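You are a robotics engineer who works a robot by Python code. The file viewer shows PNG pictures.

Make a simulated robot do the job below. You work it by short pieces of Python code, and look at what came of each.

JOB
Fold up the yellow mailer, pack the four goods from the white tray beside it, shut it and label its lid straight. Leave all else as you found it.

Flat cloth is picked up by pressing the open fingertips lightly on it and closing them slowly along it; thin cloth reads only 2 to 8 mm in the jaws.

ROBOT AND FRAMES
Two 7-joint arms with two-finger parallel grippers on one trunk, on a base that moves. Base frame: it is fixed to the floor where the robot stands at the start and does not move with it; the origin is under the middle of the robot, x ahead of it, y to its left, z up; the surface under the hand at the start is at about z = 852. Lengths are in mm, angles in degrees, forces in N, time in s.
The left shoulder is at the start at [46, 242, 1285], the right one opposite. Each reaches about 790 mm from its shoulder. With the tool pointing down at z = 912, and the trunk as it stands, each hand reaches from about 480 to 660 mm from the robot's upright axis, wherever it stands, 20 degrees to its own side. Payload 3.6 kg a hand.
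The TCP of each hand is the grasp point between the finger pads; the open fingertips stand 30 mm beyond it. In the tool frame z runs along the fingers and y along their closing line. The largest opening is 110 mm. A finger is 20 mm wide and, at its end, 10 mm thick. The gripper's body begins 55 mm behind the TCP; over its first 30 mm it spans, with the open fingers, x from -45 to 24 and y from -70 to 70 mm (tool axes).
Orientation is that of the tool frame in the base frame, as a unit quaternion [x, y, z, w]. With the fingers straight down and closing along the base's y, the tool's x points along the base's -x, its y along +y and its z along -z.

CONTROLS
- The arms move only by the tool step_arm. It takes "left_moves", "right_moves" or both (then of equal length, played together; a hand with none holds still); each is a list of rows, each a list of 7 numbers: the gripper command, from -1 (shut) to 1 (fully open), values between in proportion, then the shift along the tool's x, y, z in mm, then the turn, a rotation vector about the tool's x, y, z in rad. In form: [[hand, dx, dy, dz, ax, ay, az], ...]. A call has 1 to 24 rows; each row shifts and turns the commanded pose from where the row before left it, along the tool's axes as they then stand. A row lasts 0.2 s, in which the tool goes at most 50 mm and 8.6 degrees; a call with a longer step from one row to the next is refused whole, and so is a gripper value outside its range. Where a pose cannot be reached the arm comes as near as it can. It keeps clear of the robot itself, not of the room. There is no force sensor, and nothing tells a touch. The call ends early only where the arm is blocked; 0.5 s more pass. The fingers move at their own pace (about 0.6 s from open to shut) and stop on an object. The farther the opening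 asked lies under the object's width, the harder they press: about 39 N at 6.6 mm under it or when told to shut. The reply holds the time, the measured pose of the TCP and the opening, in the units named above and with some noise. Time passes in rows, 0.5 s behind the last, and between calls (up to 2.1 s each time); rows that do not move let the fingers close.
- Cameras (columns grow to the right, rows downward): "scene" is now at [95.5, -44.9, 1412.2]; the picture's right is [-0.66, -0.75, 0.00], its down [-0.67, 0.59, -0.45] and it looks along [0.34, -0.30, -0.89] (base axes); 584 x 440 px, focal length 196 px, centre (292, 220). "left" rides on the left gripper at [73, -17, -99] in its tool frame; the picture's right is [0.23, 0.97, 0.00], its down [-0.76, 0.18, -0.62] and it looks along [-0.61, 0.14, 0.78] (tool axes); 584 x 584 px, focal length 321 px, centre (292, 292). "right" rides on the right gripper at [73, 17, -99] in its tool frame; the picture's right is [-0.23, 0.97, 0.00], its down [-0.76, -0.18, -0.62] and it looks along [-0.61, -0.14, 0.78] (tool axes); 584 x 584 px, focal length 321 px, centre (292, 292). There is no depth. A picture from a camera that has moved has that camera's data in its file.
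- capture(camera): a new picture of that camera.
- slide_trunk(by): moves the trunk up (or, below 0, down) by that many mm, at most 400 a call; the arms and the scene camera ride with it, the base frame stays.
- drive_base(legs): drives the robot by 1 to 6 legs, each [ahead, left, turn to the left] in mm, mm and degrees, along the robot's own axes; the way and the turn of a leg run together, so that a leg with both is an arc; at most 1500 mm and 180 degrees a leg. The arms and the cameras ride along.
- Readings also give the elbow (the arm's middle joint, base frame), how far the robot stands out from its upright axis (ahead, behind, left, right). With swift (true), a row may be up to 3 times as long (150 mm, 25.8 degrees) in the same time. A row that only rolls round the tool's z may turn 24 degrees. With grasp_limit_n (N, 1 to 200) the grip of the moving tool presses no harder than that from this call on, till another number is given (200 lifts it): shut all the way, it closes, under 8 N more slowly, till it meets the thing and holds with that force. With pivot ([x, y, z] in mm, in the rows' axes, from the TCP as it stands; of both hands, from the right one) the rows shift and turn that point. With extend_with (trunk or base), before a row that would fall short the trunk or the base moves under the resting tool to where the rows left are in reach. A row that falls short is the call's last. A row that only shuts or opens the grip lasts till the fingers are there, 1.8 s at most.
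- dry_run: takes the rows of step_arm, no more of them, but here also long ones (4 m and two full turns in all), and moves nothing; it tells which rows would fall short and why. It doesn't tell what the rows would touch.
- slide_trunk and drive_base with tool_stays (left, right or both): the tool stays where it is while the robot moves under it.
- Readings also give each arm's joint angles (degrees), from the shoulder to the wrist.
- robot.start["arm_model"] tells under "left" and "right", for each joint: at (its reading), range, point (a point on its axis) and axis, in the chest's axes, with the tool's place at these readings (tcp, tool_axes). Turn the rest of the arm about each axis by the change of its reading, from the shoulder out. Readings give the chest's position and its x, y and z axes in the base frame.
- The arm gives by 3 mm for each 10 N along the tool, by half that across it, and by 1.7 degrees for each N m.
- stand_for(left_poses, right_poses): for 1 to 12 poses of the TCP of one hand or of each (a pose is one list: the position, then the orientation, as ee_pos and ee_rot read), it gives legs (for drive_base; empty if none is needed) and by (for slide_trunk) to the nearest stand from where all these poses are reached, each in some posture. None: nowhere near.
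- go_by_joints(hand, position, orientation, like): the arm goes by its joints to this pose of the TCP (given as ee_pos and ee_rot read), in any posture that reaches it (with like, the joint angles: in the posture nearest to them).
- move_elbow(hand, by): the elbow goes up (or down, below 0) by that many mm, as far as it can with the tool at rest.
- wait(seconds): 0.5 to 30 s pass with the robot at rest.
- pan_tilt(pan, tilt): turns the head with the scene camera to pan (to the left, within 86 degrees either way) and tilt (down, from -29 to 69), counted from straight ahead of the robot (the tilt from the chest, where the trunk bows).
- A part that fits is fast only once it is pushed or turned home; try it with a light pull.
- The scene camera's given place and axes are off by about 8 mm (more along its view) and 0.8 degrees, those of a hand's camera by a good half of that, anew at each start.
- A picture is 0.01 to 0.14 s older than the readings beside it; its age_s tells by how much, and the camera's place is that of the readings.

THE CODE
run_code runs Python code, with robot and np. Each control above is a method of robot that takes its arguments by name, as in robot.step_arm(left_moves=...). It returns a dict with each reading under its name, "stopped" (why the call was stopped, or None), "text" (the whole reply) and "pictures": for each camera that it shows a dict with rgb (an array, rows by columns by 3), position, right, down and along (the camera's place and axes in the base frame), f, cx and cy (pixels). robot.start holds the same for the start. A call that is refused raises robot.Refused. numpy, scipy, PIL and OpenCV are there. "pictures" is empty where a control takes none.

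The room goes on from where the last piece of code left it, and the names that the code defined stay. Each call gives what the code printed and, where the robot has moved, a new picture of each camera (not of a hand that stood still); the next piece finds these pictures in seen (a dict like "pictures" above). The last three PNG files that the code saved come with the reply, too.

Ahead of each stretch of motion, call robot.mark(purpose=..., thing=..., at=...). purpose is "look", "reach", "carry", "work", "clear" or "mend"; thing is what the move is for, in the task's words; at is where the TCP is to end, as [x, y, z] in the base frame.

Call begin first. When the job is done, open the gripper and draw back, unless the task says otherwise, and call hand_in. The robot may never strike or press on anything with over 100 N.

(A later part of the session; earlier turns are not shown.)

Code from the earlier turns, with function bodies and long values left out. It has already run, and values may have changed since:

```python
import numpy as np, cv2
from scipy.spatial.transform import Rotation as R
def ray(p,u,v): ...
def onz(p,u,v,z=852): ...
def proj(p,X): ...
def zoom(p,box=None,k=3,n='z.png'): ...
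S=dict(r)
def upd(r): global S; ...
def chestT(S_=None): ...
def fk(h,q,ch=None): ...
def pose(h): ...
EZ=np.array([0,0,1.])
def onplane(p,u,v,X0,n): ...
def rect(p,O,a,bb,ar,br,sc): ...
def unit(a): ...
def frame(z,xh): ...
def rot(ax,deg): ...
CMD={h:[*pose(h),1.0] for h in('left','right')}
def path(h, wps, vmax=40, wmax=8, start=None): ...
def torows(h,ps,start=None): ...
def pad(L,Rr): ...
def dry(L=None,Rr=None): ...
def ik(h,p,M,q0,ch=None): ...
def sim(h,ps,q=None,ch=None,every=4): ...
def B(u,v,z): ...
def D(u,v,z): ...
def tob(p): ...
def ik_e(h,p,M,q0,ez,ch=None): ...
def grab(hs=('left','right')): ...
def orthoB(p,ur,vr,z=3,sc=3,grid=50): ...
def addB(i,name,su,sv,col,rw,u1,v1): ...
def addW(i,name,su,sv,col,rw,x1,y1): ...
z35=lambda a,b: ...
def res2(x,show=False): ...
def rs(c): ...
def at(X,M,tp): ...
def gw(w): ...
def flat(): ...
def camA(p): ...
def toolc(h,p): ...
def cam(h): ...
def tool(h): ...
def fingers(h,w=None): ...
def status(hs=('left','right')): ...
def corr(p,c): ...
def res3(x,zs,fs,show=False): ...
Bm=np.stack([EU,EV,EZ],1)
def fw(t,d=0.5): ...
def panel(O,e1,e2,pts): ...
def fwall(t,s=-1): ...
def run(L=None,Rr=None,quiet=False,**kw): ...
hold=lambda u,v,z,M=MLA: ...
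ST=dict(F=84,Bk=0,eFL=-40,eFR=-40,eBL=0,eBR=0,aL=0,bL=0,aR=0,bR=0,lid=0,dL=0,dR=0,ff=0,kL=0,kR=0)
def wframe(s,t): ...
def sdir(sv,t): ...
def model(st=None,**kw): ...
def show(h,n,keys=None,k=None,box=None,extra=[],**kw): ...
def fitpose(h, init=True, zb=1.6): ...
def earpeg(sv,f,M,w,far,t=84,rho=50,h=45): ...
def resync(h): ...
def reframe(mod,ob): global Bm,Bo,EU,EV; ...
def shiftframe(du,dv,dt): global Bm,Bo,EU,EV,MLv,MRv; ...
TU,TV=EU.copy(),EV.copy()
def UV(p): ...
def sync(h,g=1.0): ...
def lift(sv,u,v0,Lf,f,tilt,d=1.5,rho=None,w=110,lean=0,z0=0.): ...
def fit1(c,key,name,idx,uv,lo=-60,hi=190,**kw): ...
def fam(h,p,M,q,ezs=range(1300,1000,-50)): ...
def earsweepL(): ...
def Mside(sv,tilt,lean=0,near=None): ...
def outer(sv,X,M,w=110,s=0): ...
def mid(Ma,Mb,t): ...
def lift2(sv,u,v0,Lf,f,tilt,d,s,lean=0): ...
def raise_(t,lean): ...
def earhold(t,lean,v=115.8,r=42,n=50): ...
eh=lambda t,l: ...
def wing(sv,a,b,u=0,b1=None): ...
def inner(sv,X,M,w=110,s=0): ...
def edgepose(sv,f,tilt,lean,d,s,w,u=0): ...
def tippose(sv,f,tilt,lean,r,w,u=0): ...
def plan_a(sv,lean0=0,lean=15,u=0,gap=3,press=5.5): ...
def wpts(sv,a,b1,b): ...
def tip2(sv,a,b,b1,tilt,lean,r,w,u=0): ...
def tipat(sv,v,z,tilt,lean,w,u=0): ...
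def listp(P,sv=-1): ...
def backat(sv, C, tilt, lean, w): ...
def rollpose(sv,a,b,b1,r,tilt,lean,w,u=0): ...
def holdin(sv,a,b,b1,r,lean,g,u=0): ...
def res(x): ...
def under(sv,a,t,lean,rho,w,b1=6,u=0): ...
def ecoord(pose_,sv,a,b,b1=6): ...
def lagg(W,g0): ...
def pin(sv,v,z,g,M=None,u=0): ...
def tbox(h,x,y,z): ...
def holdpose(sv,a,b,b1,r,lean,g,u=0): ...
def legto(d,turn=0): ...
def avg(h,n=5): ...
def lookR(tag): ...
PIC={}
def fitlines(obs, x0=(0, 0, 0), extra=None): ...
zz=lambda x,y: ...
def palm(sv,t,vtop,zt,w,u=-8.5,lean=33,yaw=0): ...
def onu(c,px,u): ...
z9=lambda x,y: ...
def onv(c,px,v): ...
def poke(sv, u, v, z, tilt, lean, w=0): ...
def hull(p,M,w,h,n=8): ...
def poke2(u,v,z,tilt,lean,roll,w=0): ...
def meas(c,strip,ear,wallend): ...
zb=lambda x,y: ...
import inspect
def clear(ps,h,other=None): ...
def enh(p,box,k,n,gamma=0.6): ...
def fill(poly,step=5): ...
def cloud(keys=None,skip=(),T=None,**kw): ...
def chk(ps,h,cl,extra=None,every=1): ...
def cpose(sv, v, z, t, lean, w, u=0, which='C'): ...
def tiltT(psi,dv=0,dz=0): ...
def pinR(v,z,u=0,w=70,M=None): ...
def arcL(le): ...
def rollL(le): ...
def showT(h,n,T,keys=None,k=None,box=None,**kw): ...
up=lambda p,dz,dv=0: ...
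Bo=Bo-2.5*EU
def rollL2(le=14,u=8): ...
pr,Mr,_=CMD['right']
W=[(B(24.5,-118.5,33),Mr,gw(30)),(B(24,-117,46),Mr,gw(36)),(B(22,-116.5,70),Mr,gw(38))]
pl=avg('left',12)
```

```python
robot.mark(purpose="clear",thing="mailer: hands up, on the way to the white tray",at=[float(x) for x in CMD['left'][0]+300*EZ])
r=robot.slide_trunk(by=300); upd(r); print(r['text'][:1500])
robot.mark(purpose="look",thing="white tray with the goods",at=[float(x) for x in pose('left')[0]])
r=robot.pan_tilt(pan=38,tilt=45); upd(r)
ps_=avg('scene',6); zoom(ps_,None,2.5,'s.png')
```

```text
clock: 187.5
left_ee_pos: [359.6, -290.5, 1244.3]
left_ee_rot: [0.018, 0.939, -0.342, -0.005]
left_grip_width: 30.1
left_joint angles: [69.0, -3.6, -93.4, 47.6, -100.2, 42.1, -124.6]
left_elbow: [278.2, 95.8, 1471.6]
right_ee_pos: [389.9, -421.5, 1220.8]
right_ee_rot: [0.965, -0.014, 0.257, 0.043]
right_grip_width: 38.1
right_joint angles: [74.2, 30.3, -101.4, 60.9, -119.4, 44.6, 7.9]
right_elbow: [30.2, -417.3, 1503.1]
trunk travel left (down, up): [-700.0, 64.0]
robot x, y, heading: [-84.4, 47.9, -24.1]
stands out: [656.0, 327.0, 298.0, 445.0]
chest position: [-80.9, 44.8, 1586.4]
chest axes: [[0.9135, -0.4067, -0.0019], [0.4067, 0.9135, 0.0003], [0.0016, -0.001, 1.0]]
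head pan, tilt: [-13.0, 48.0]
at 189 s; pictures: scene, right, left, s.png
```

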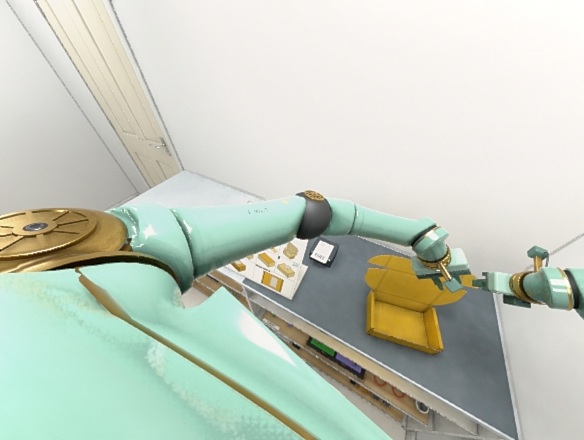

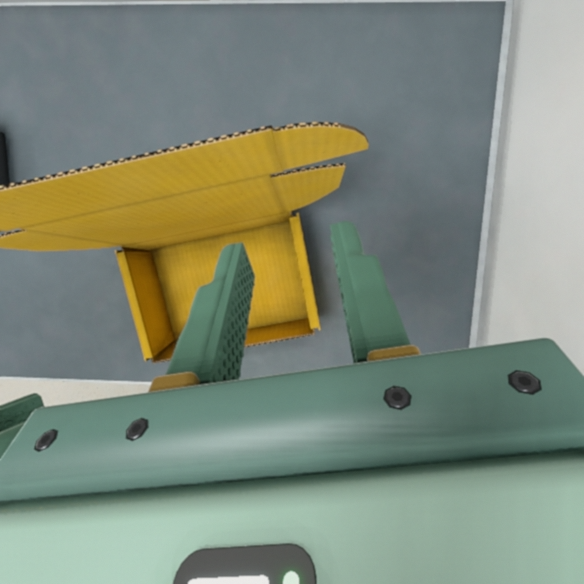

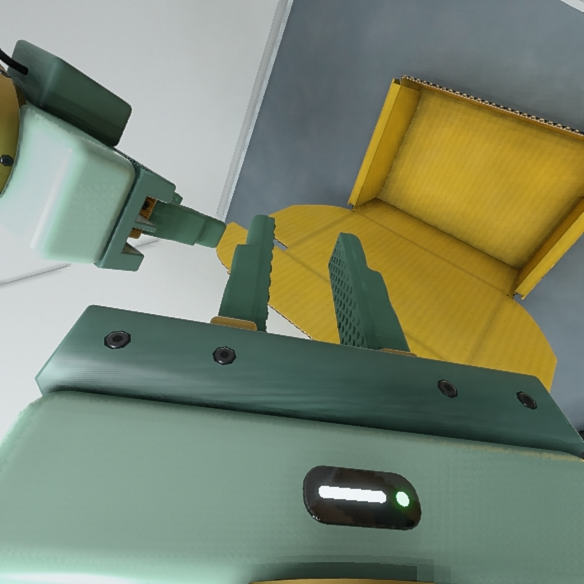

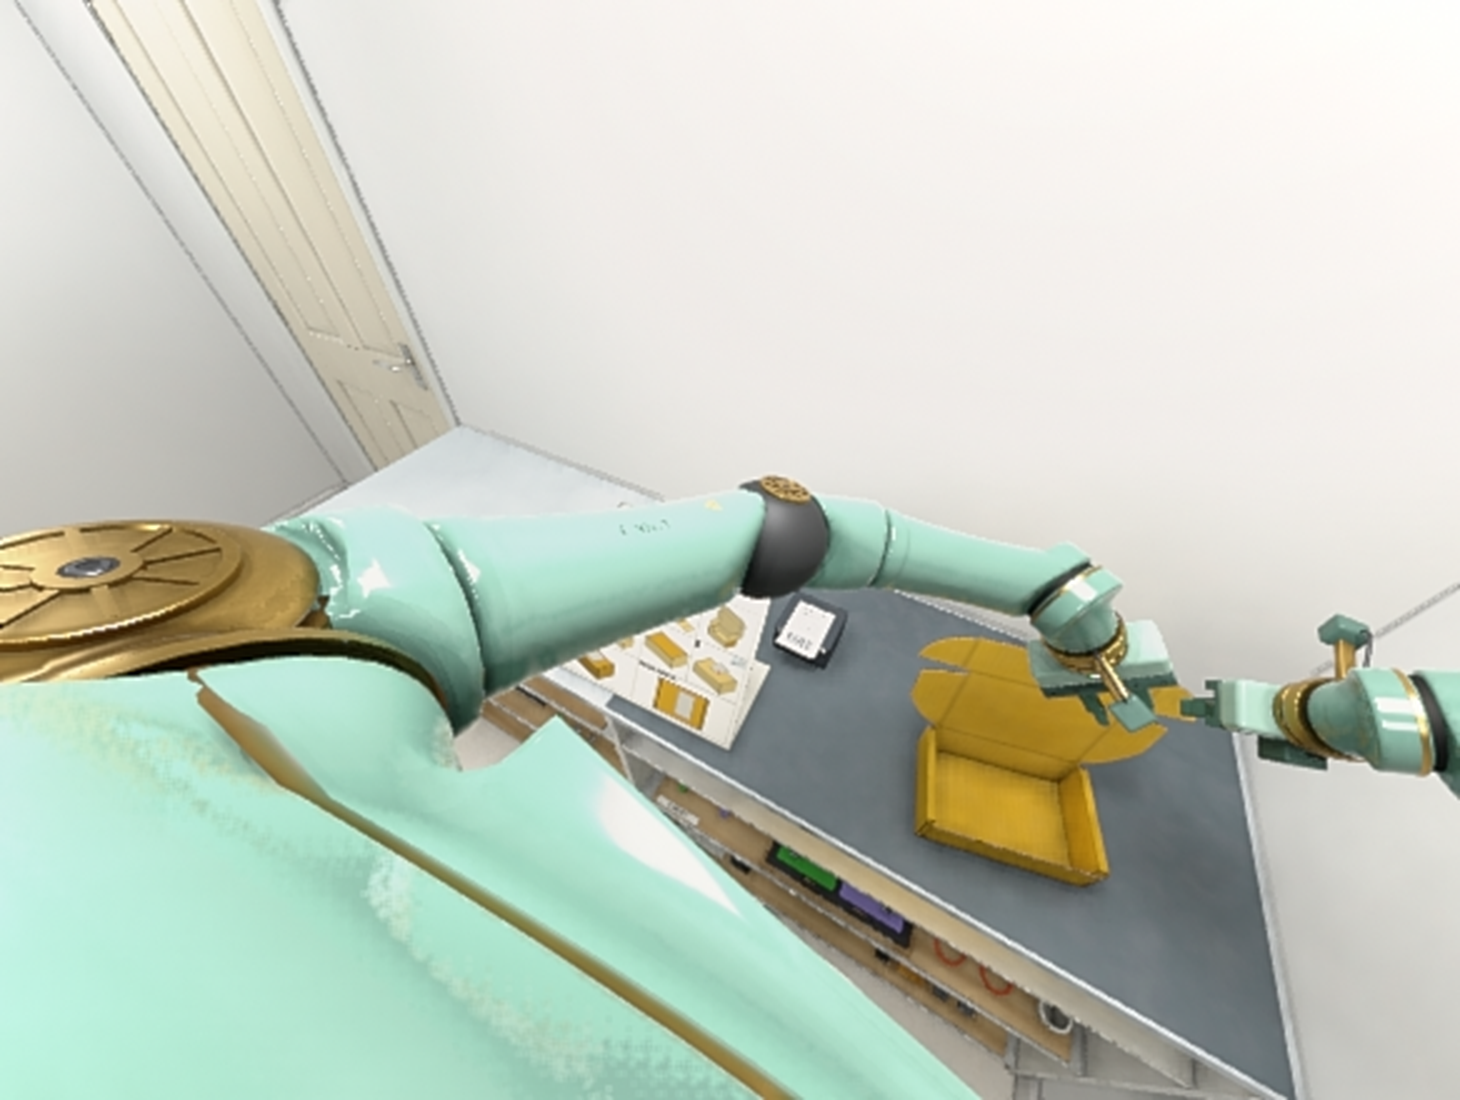

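```python
print(np.round(ps_['position']),np.round(UV(ps_['position'])))
for n,xy in dict(hint=(625,503),corner=(462,425),back1=(660,497),back2=(900,590),leftfront=(280,520),sheetBR=(728,748),sheetBL=(565,668),junction=(608,700),front2=(1130,1010),disp=(805,660)).items():
    print(n,np.round(UV(onz(ps_,xy[0]/2.5,xy[1]/2.5,852))))
enh(ps_,(200,170,340,310),8,'s.png',1.3)
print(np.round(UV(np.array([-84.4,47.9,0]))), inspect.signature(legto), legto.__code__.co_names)
```

```text
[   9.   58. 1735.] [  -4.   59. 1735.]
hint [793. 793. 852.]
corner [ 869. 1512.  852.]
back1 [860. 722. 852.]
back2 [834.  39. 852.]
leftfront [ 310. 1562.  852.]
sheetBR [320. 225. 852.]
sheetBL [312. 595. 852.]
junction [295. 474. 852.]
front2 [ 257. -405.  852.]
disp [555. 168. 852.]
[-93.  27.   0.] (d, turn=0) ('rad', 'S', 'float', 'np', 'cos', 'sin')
at 189 s; pictures: s.png
```

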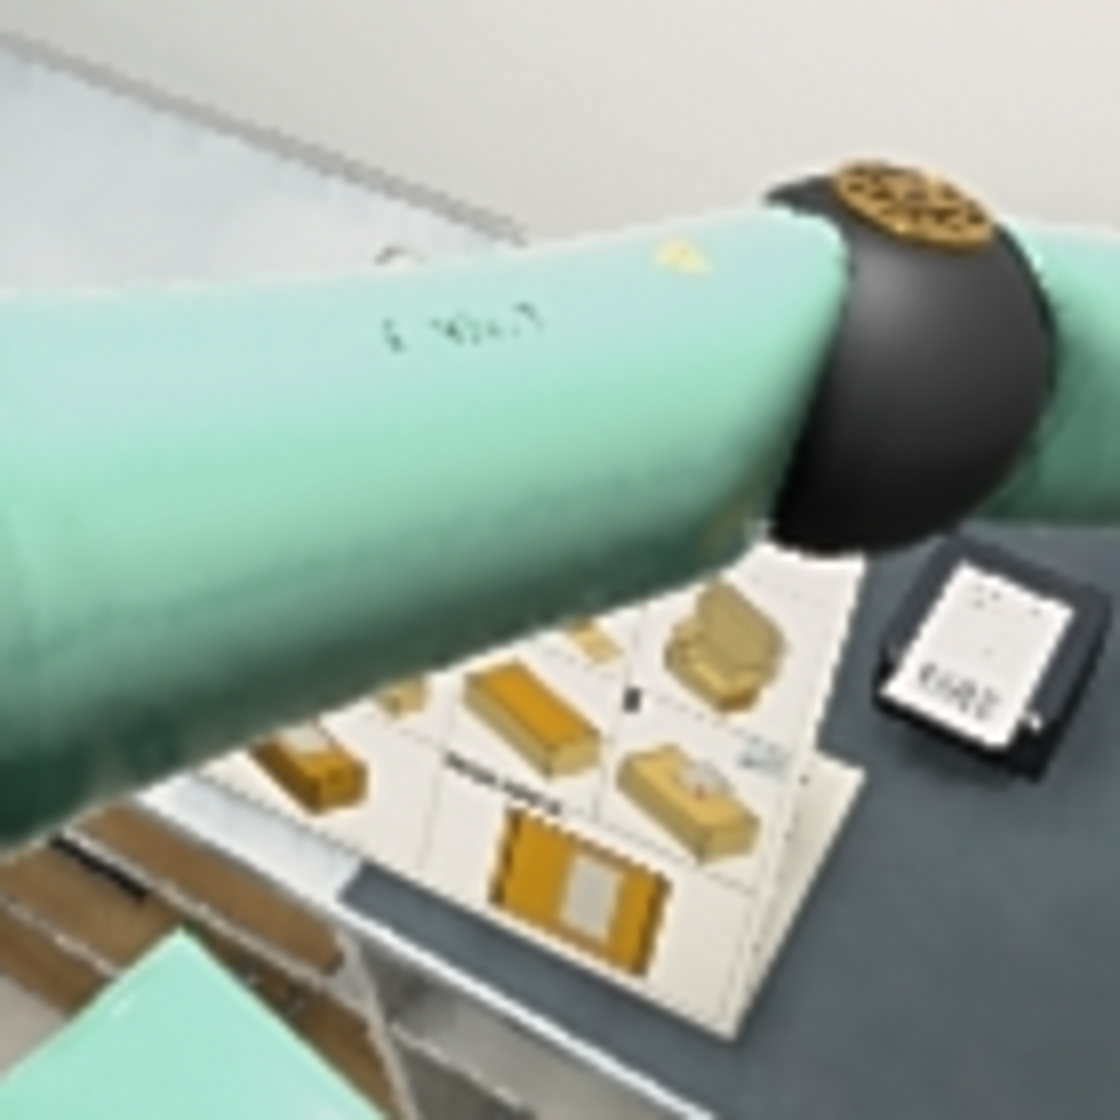

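```python
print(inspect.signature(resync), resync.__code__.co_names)
resync('left'); resync('right')
print(CMD['left'][2],CMD['right'][2])
def T_(U,V,z): return U*np.array(TU)+V*np.array(TV)+np.array([0,0,z])
TP=T_
def Mdown(yaw,lean=0,tilt=0):
    # camera near, fingers pointing down and 'lean' toward the direction yaw (deg from table U)
    a=np.radians(yaw); f=np.cos(a)*np.array(TU)+np.sin(a)*np.array(TV); l=np.cross(EZ,f)
    le=np.radians(lean)
    z=np.sin(le)*f-np.cos(le)*EZ; x=-np.cos(le)*f-np.sin(le)*EZ
    M=frame(z,x)
    return R.from_rotvec(np.radians(tilt)*f).as_matrix()@M
Lp=path('left',[(TP(430,-50,1290),Mdown(12,5,-20),gw(60)),(TP(440,300,1290),Mdown(35,10),1)],vmax=48,wmax=8.5)
print(len(Lp)); sim('left',Lp,every=2); dry(L=Lp)
chk(Lp,'left',cloud(),every=3)
print(robot.start.get('stands out'))
```

```text
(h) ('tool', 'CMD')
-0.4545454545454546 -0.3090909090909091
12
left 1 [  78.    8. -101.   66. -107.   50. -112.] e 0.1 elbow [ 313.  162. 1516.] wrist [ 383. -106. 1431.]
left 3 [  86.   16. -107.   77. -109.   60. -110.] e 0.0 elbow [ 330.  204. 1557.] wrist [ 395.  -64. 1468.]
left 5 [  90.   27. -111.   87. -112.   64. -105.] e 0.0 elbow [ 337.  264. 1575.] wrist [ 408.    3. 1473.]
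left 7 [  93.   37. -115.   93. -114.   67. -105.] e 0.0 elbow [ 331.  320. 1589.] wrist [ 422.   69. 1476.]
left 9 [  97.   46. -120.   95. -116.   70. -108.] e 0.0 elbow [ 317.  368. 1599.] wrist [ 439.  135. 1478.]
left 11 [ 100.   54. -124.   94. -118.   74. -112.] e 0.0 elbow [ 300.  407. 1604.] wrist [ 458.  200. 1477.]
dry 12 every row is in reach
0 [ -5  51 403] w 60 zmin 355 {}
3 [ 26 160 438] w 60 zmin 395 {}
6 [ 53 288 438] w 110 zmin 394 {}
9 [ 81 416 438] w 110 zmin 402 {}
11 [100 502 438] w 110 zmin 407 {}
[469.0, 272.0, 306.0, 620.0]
at 189 s; pictures: scene
```

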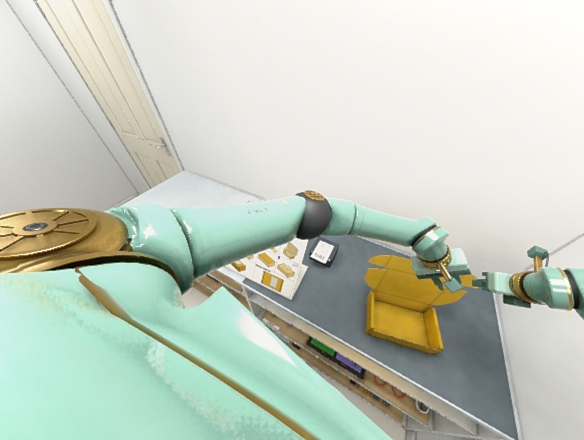

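```python
robot.mark(purpose="reach",thing="goods in the white tray",at=[float(x) for x in Lp[-1][0]])
run(L=Lp)
pl=avg('left',8); zoom(pl,(0,0,584,400),2.5,'l.png')
ps_=avg('scene',8); enh(ps_,(180,150,360,330),6,'s.png',1.3)
```

```text
left tcp [103.  502.6 437.6] err [ 3.3  0.7 -0.2] rd [2.3 0.1 0.6] ang 0.2 w 109.6 elb [ 221.  454. 1602.] q [  99   54 -123   93 -118   74 -113]
at 192 s; pictures: scene, left, l.png, s.png
```

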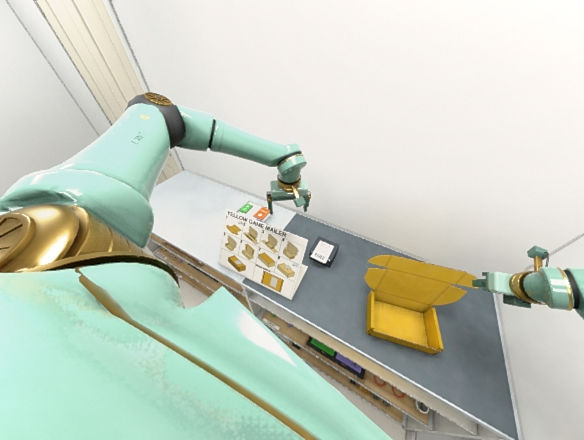

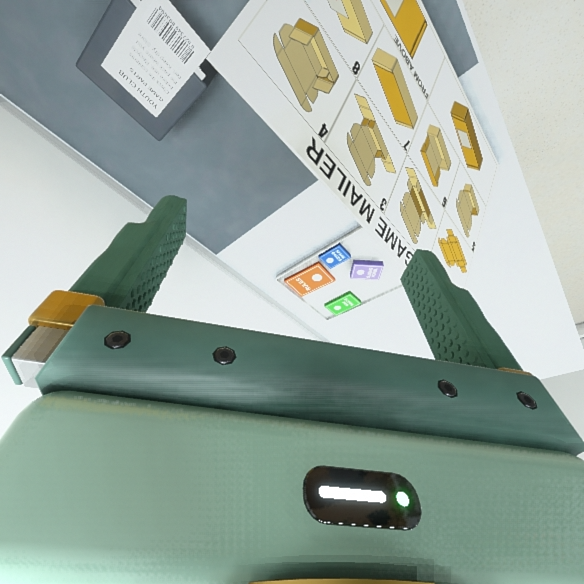

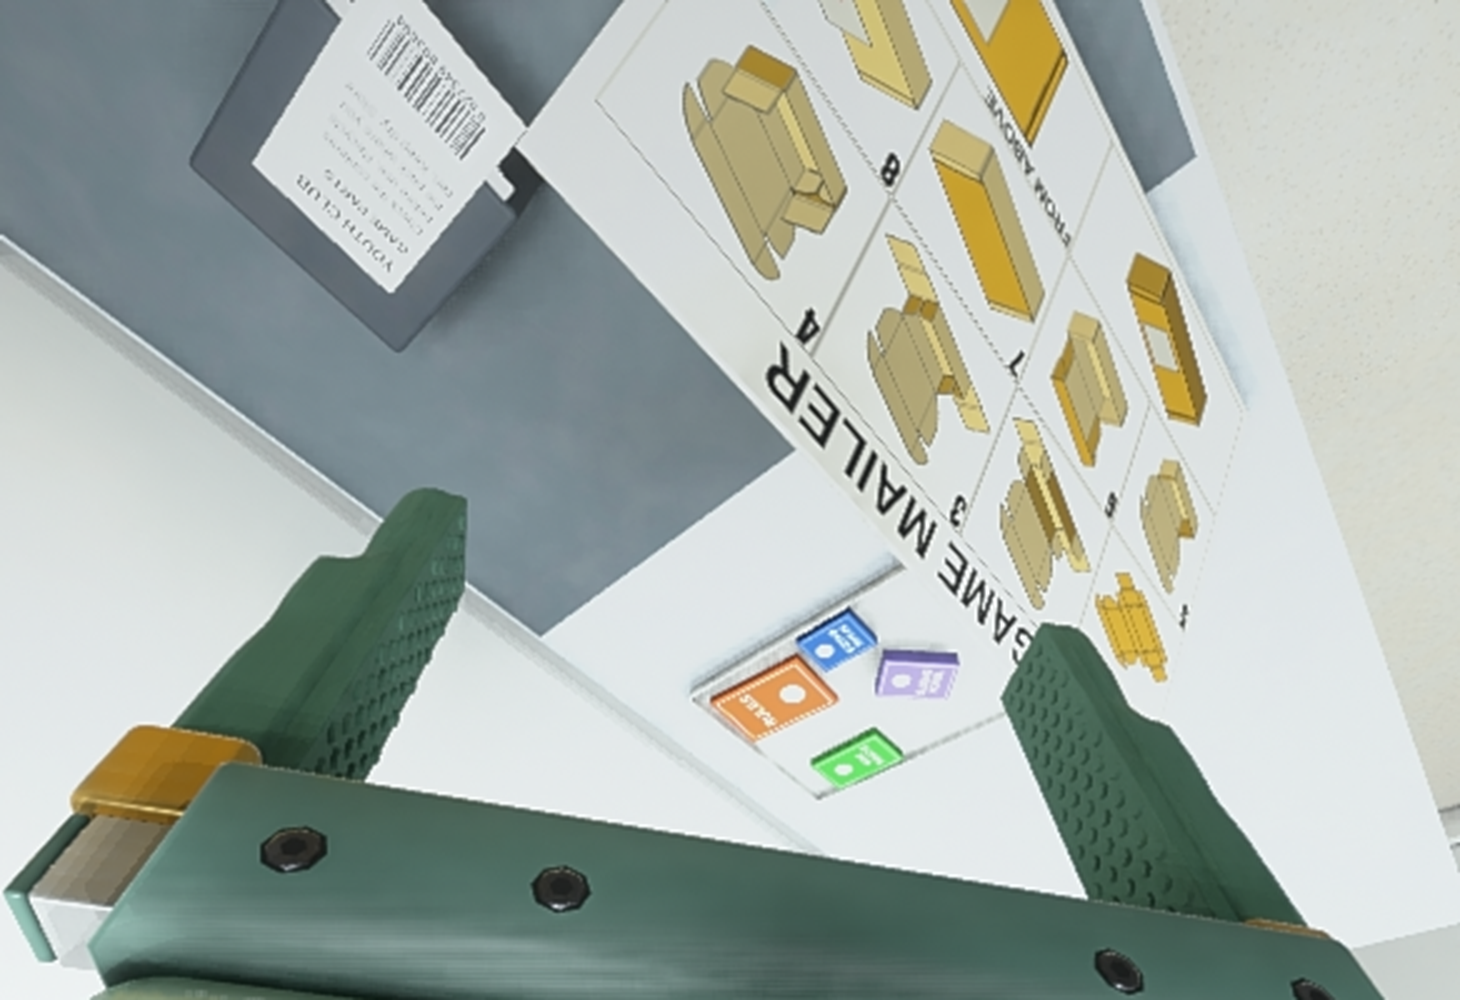

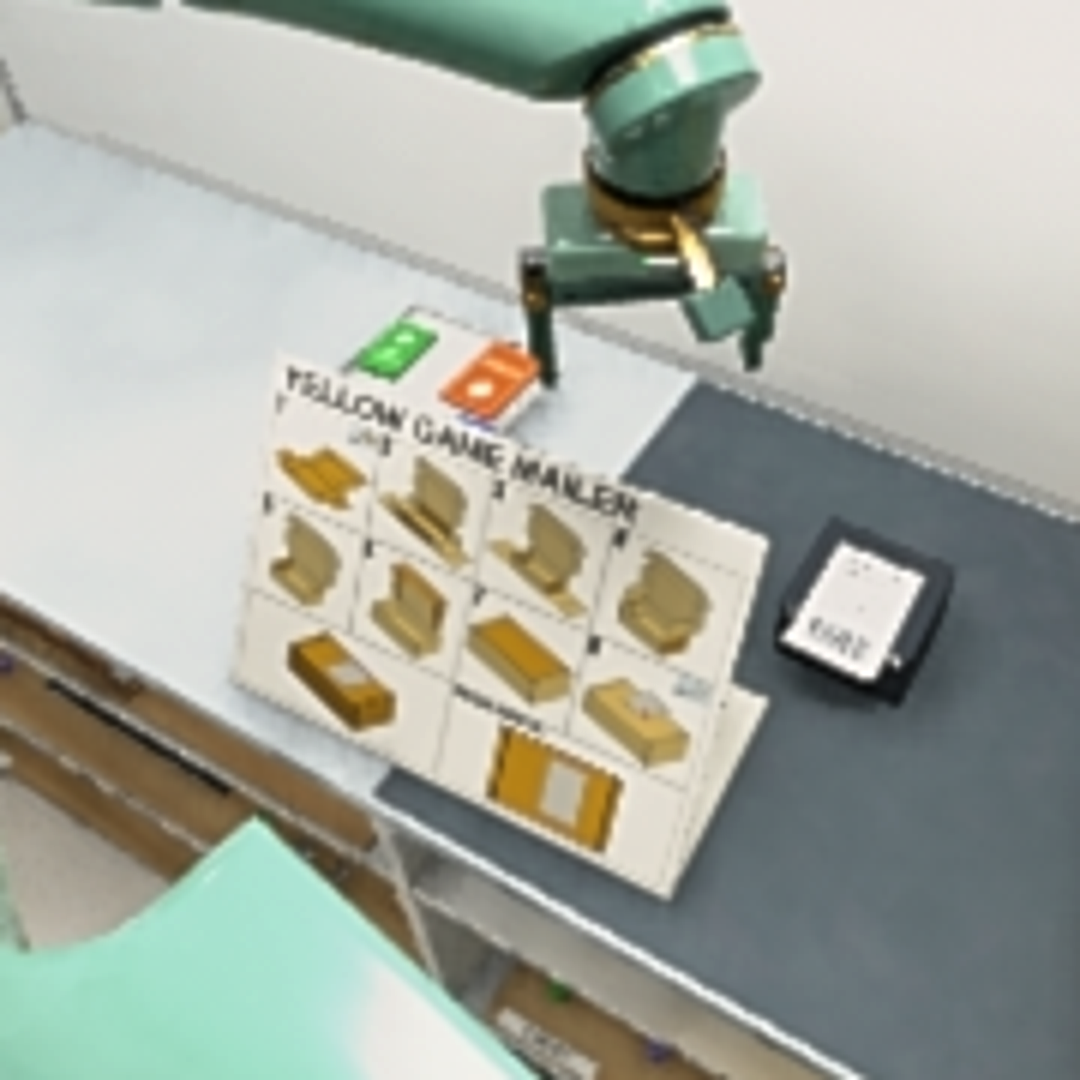

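```python
pl=avg('left',16); ps_=avg('scene',16)
PIC['trayL']=pl; PIC['trayS']=ps_
enh(pl,(265,215,415,330),9,'l.png',1.2)
enh(pl,(60,0,240,150),7,'l2.png',1.0)
def tri(*obs):
    A=np.zeros((3,3)); b=np.zeros(3)
    for p,x,y in obs:
        d=ray(p,x,y); d=d/np.linalg.norm(d); Q=np.eye(3)-np.outer(d,d); A+=Q; b+=Q@np.array(p['position'])
    X=np.linalg.solve(A,b)
    res=[np.linalg.norm(np.cross(X-np.array(p['position']),ray(p,x,y)/np.linalg.norm(ray(p,x,y)))) for p,x,y in obs]
    return X,np.round(res,1)
sc=lambda x,y:(ps_,180+x/6,150+y/6); lc=lambda x,y:(pl,x/2.5,y/2.5)
for n,a,b in [('sheetTR',lc(517,145),sc(772,540)),('sheetBL',lc(1247,410),sc(232,680)),('trayFL',lc(820,798),sc(410,308)),('junction back',lc(541,635),sc(700,382)),('junction front',lc(1197,157),sc(373,795)),('label far R',lc(253,162),sc(927,572)),('label far L',lc(390,292),sc(845,540)),('disp far R',lc(190,160),sc(957,570)),('disp far L',lc(400,352),sc(838,517)),('orange dot',lc(792,693),sc(482,388))]:
    X,res=tri(a,b); print(n,np.round(UV(X)),res)
print('sheet TL',np.round(UV(onz(ps_,180+277/6,150+352/6,1120))))
```

```text
sheetTR [ 474.  226. 1106.] [0.7 0.7]
sheetBL [313. 644. 850.] [0.3 0.3]
trayFL [805. 820. 835.] [3.1 3.1]
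junction back [928. 498. 750.] [2. 2.]
junction front [286. 477. 843.] [2.1 2.1]
label far R [637. 142. 929.] [1.9 1.9]
label far L [642. 218. 924.] [1.1 1.1]
disp far R [664. 120. 916.] [0.9 0.9]
disp far L [682. 238. 900.] [1.8 1.8]
orange dot [715. 656. 852.] [1.1 1.1]
sheet TL [ 456.  636. 1120.]
at 192 s; pictures: l.png, l2.png
```

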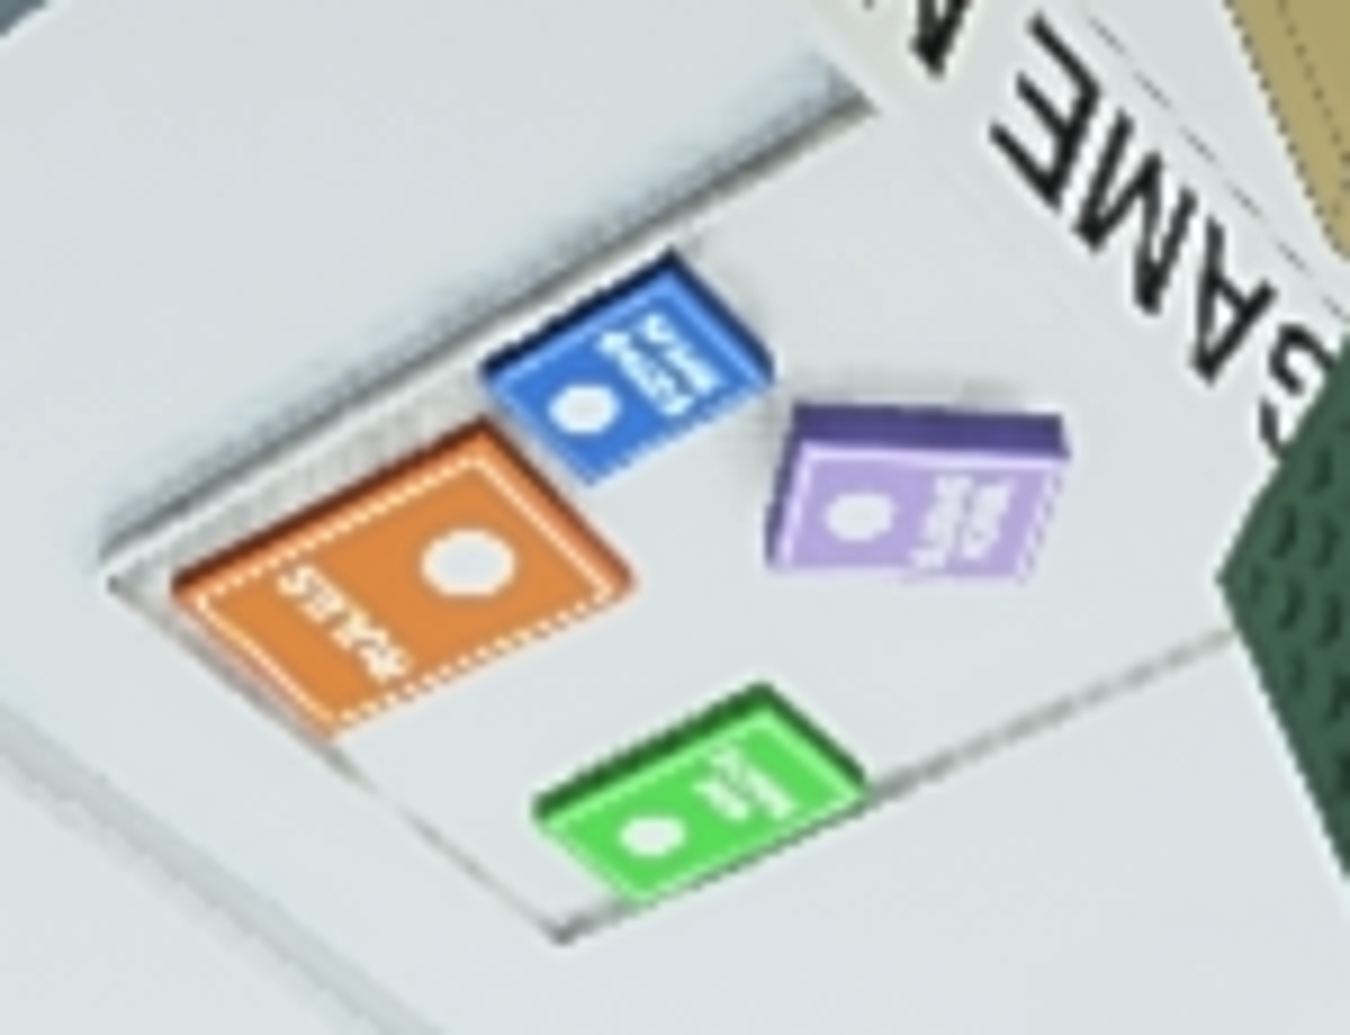

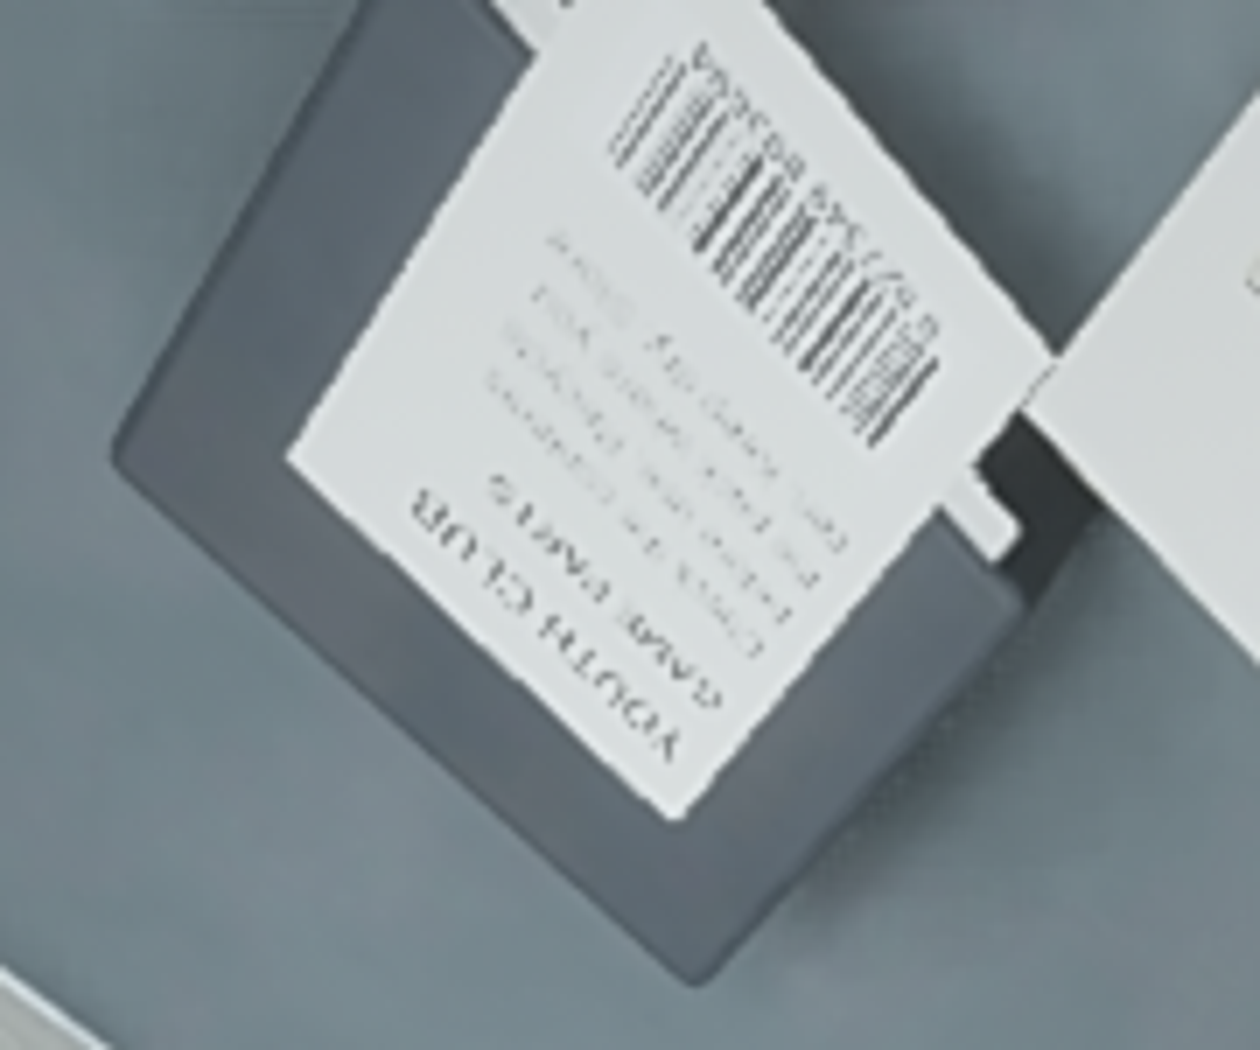

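```python
g9=lambda x,y:(265+x/9,215+y/9)
def at9(x,y,z): return UV(onz(pl,*g9(x,y),z))
def hgt(b,t,z0=855):
    P=onz(pl,*g9(*b),z0); zs=np.arange(z0,z0+60,0.5)
    e=[np.linalg.norm(np.array(proj(pl,P+EZ*(z-z0)))-np.array(g9(*t))) for z in zs]
    return zs[np.argmin(e)]-z0
G={'orange':([(484,445),(634,587),(328,740),(172,600)],((484,418),(484,445))),
   'blue':([(673,275),(775,380),(590,485),(482,385)],((671,248),(673,275))),
   'purple':([(793,445),(1072,458),(1026,582),(768,572)],((795,402),(793,445))),
   'green':([(763,712),(870,795),(640,907),(535,822)],((760,682),(763,712)))}
for k,(c,(b,t)) in G.items():
    h=hgt(b,t); P=np.array([at9(x,y,855+h) for x,y in c])
    e=np.roll(P,-1,0)-P
    print(k,'h',h,'centre',np.round(P.mean(0)),'sides',np.round(np.linalg.norm(e,axis=1)),'dirs',np.round(np.degrees(np.arctan2(e[:,1],e[:,0]))))
    print(np.round(P[:,:2]).tolist())
for n,xy in dict(FR=(105,580),FL=(562,945),R=(878,112),L=(1230,640)).items(): print(n,np.round(at9(*xy,864)))
print(np.round(UV(onz(pl,541/2.5,635/2.5,852))))
```

```text
orange h 9.5 centre [729. 648. 864.] sides [ 64. 100.  68.  97.] dirs [ 88.  -3. -94. 175.]
[[679.0, 619.0], [681.0, 683.0], [781.0, 678.0], [776.0, 610.0]]
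blue h 9.5 centre [640. 625. 864.] sides [42. 55. 43. 54.] dirs [ 90.  -1. -91. 178.]
[[613.0, 605.0], [613.0, 647.0], [668.0, 646.0], [667.0, 603.0]]
purple h 15.0 centre [610. 702. 870.] sides [67. 44. 65. 43.] dirs [ 137.   45.  -44. -132.]
[[620.0, 663.0], [571.0, 709.0], [602.0, 740.0], [649.0, 695.0]]
green h 11.0 centre [720. 766. 866.] sides [47. 79. 50. 76.] dirs [ 94.   1. -90. 178.]
[[683.0, 743.0], [680.0, 790.0], [759.0, 791.0], [759.0, 741.0]]
FR [785. 593. 864.]
FL [790. 794. 864.]
R [552. 597. 864.]
L [576. 798. 864.]
[840. 457. 852.]
at 192 s; pictures: none, as the robot has not moved
```

```python
am=robot.start['arm_model']
print([j['range'] for j in am['left']['joints']] if 'joints' in am['left'] else {k:(v.get('range') if isinstance(v,dict) else None) for k,v in am['left'].items()} if isinstance(am['left'],dict) else am['left'])
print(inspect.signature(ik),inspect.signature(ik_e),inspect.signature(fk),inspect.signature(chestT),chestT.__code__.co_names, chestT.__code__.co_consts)
prr=avg('right',8)
show('right','r.png',box=(0,100,584,420))
Mw=Mside(1,0,15)
Lp=path('left',[(B(10,116,400),Mw,gw(44))],vmax=48,wmax=8.5)
Mt=frame(D(np.sin(np.radians(8)),0,-np.cos(np.radians(8))),D(1,0,0.14))
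Rp=path('right',[(TP(150,-300,1230),R.from_rotvec(np.radians(-20)*EZ).as_matrix()@Mt,gw(38))],vmax=30)
print(len(Lp),len(Rp)); sim('left',Lp,every=4); sim('right',Rp,every=3); dry(L=Lp,Rr=Rp)
chk(Lp,'left',cloud(),every=4)
```

```text
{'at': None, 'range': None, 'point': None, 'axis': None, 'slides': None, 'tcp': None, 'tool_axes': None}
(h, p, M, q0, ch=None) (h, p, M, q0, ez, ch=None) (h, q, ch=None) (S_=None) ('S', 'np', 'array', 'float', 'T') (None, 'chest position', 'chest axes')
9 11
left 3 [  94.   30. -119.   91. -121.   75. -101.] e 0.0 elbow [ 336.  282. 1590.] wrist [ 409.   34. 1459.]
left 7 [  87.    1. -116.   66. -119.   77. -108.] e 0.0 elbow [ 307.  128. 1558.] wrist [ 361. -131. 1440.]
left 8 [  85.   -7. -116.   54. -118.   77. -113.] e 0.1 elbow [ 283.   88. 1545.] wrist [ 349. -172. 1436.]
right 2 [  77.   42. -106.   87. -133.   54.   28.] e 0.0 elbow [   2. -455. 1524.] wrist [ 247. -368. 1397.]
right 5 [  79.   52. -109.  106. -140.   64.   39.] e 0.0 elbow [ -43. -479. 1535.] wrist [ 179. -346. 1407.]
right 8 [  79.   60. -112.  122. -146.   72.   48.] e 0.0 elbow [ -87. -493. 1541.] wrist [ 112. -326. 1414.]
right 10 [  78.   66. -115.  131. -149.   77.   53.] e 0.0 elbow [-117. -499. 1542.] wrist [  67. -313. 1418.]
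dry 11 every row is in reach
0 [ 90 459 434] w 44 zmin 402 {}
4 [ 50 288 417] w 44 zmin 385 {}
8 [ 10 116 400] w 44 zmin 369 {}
at 192 s; pictures: scene, r.png
```

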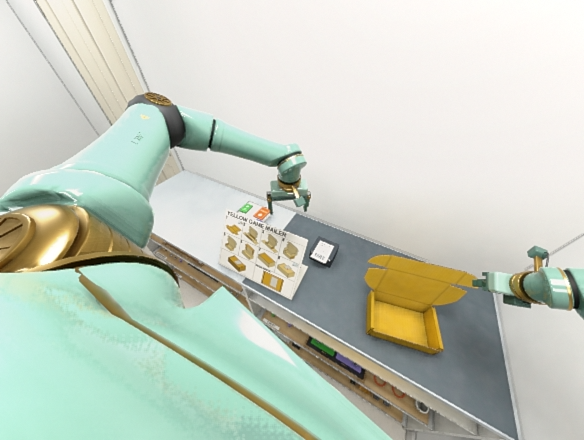

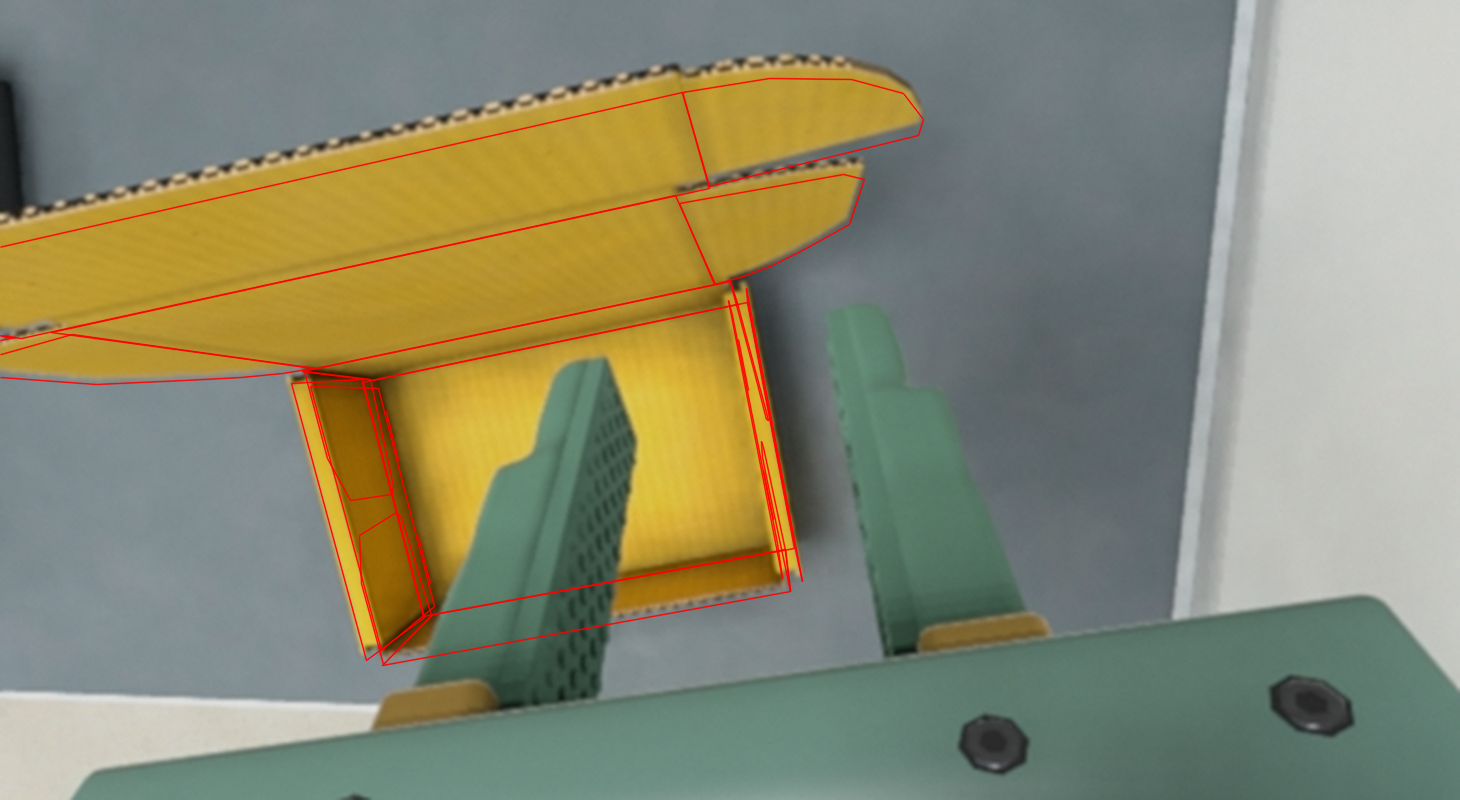

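```python
print(np.round(am['left']['range']).tolist(), np.round(am['right']['range']).tolist())
Mt=R.from_rotvec(np.radians(-22)*EZ).as_matrix()@Mside(-1,0,20)
Rp=path('right',[(TP(195,-305,1235),Mt,gw(38))],vmax=26)
print(len(Rp)); sim('right',Rp,every=4)
robot.mark(purpose="reach",thing="mailer, by its left wall, to take it to the tray",at=[float(x) for x in B(10,116,45)])
run(L=Lp,Rr=Rp)
prr=avg('right',8); zoom(prr,(0,0,584,400),2.5,'r.png')
```

```text
[[-66.0, 170.0], [-23.0, 147.0], [-147.0, 147.0], [2.0, 144.0], [-164.0, 164.0], [-164.0, 164.0], [-172.0, 172.0]] [[-66.0, 170.0], [-23.0, 147.0], [-147.0, 147.0], [2.0, 144.0], [-164.0, 164.0], [-164.0, 164.0], [-172.0, 172.0]]
11
right 3 [  77.   45. -106.   92. -140.   55.   36.] e 0.0 elbow [ -12. -463. 1523.] wrist [ 227. -361. 1396.]
right 7 [  76.   57. -109.  115. -153.   67.   52.] e 0.0 elbow [ -70. -487. 1531.] wrist [ 140. -332. 1406.]
right 10 [  75.   64. -111.  129. -161.   75.   60.] e 0.0 elbow [-112. -497. 1534.] wrist [  75. -311. 1414.]
left tcp [  9.1 117.5 402. ] err [-0.9  1.5  2. ] rd [-1.2 -1.5  2.4] ang 0.4 w 44.3 elb [ 264.  139. 1549.] q [  85   -7 -116   55 -117   77 -113]
right tcp [-253.5  -49.9  383.6] err [-1.1 -2.2  0.8] rd [-0.5 -2.7  1.4] ang 0.5 w 38.1 elb [ -22. -511. 1530.] q [  72   65 -108  129 -161   75   58]
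at 195 s; pictures: scene, right, left, r.png
```

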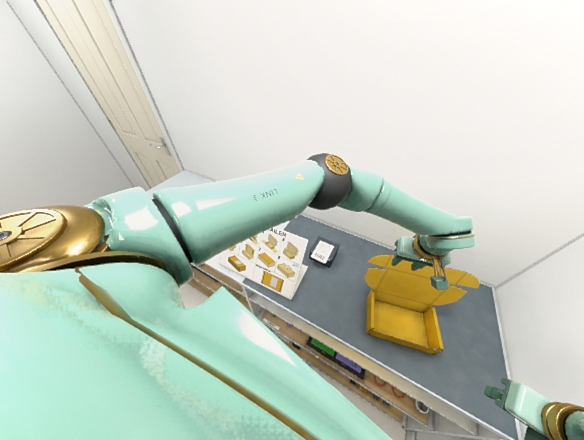

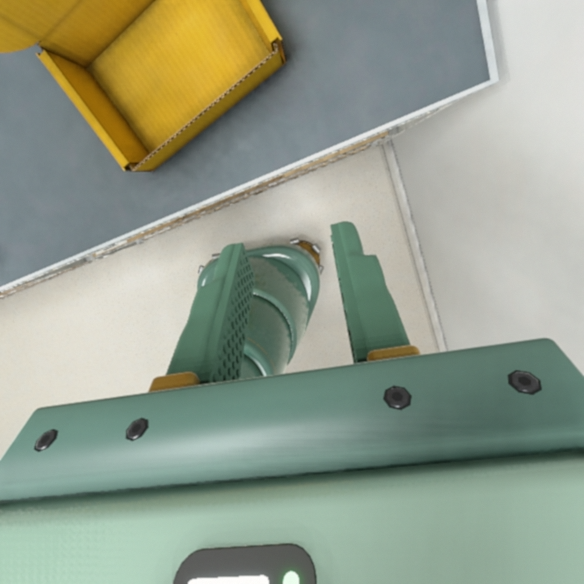

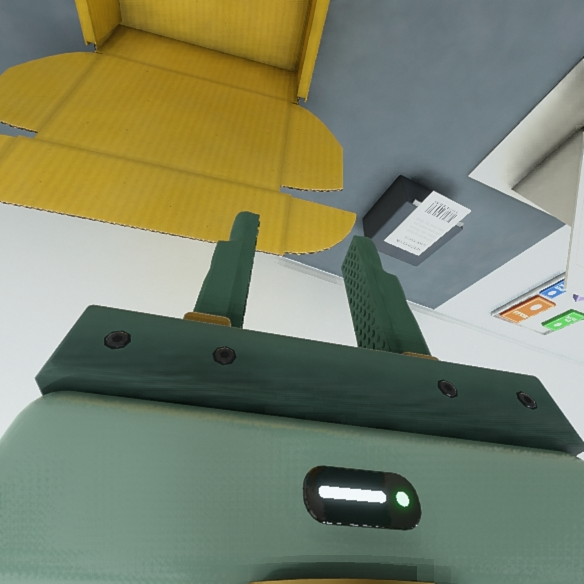

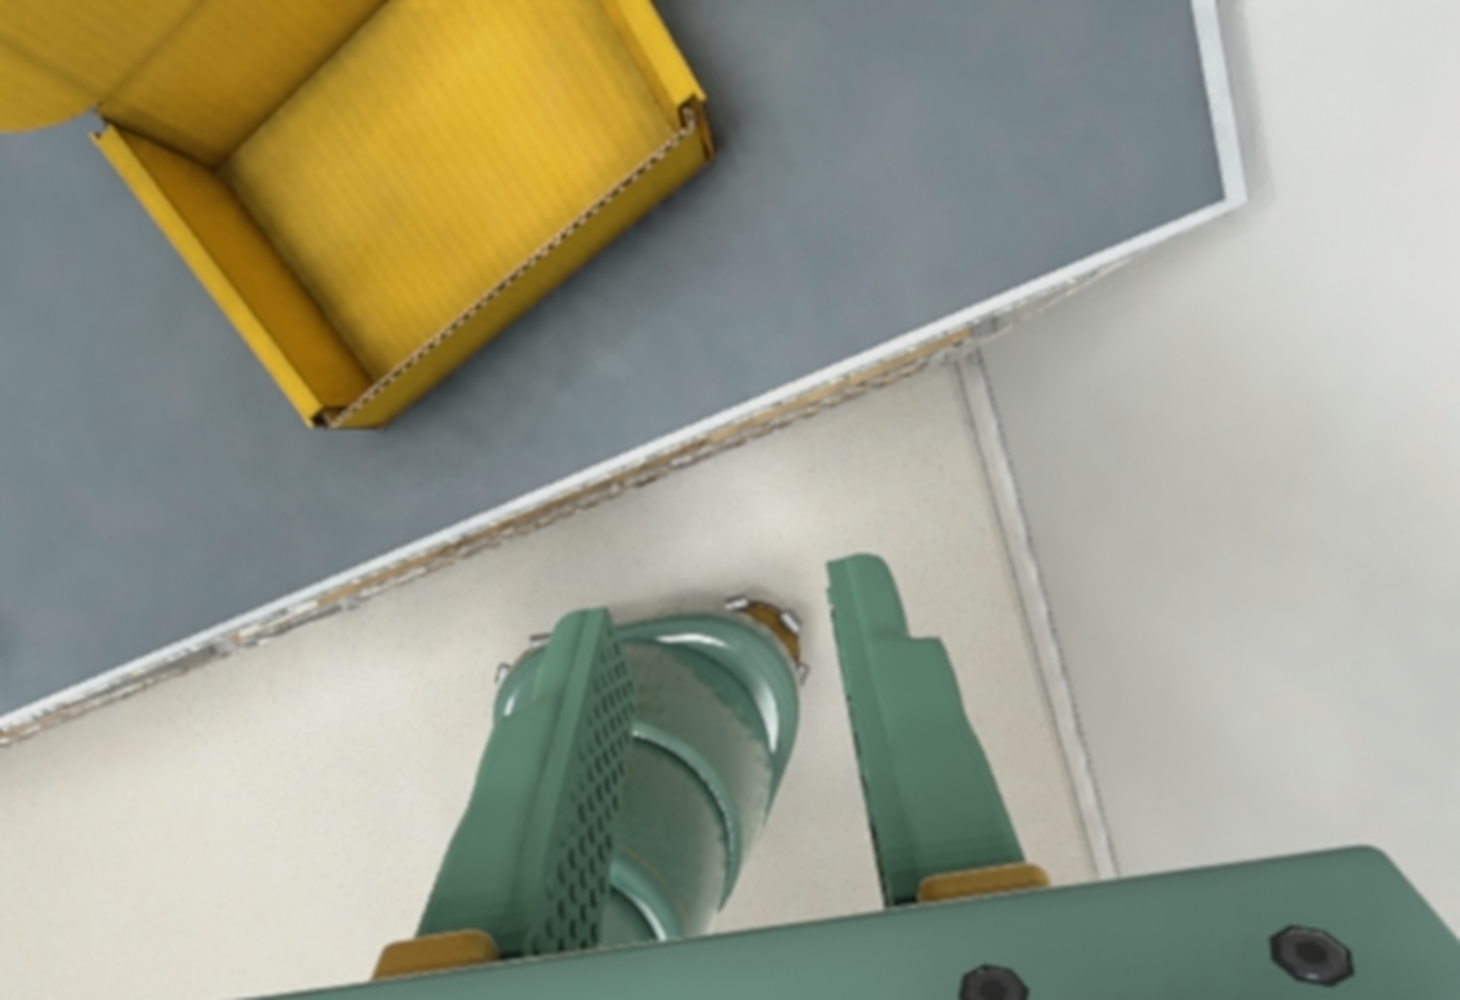

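```python
x0,y0,hd=S['robot x, y, heading']; hr=np.radians(hd)
def rob(P): 
    d=np.array(P)[:2]-[x0,y0]; return np.round([d[0]*np.cos(hr)+d[1]*np.sin(hr),-d[0]*np.sin(hr)+d[1]*np.cos(hr)])
for n,xy,z in [('wR1',(735,598),80),('wR2',(795,615),80),('wR3',(806,675),80),('wL1',(535,636),80),('wL2',(498,672),80),('front',(640,618),180),('front',(640,618),250),('side',(798,740),200),('floorline',(600,485),0),('floorline',(600,485),150)]:
    P=onz(prr,xy[0]/2.5,xy[1]/2.5,z); print(n,z,rob(P),np.round(np.linalg.norm(rob(P))),np.round(UV(P)))
for xy in [(20,720),(600,470),(1240,205)]: print('edge',np.round(UV(onz(prr,xy[0]/2.5,xy[1]/2.5,852))))
print(np.round(UV(prr['position'])))
enh(prr,(180,215,350,380),7,'r.png',1.0)
pl=avg('left',8); enh(pl,(470,255,584,350),10,'l.png',1.2); PIC['trayL2']=pl
```

```text
wR1 80 [ 186. -157.] 243.0 [  59. -162.   80.]
wR2 80 [ 140. -246.] 283.0 [  -2. -240.   80.]
wR3 80 [  40. -245.] 248.0 [-101. -221.   80.]
wL1 80 [188. 180.] 260.0 [126. 169.  80.]
wL2 80 [141. 260.] 296.0 [ 95. 256.  80.]
front 180 [199. -22.] 200.0 [ 98. -32. 180.]
front 250 [210. -38.] 213.0 [106. -50. 250.]
side 200 [ -26. -220.] 222.0 [-161. -183.  200.]
floorline 0 [397.  31.] 398.0 [303. -18.   0.]
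floorline 150 [396.  -5.] 396.0 [295. -53. 150.]
edge [274. 240. 852.]
edge [ 263. -220.  852.]
edge [ 250. -586.  852.]
[ 228. -332. 1351.]
at 195 s; pictures: r.png, l.png
```

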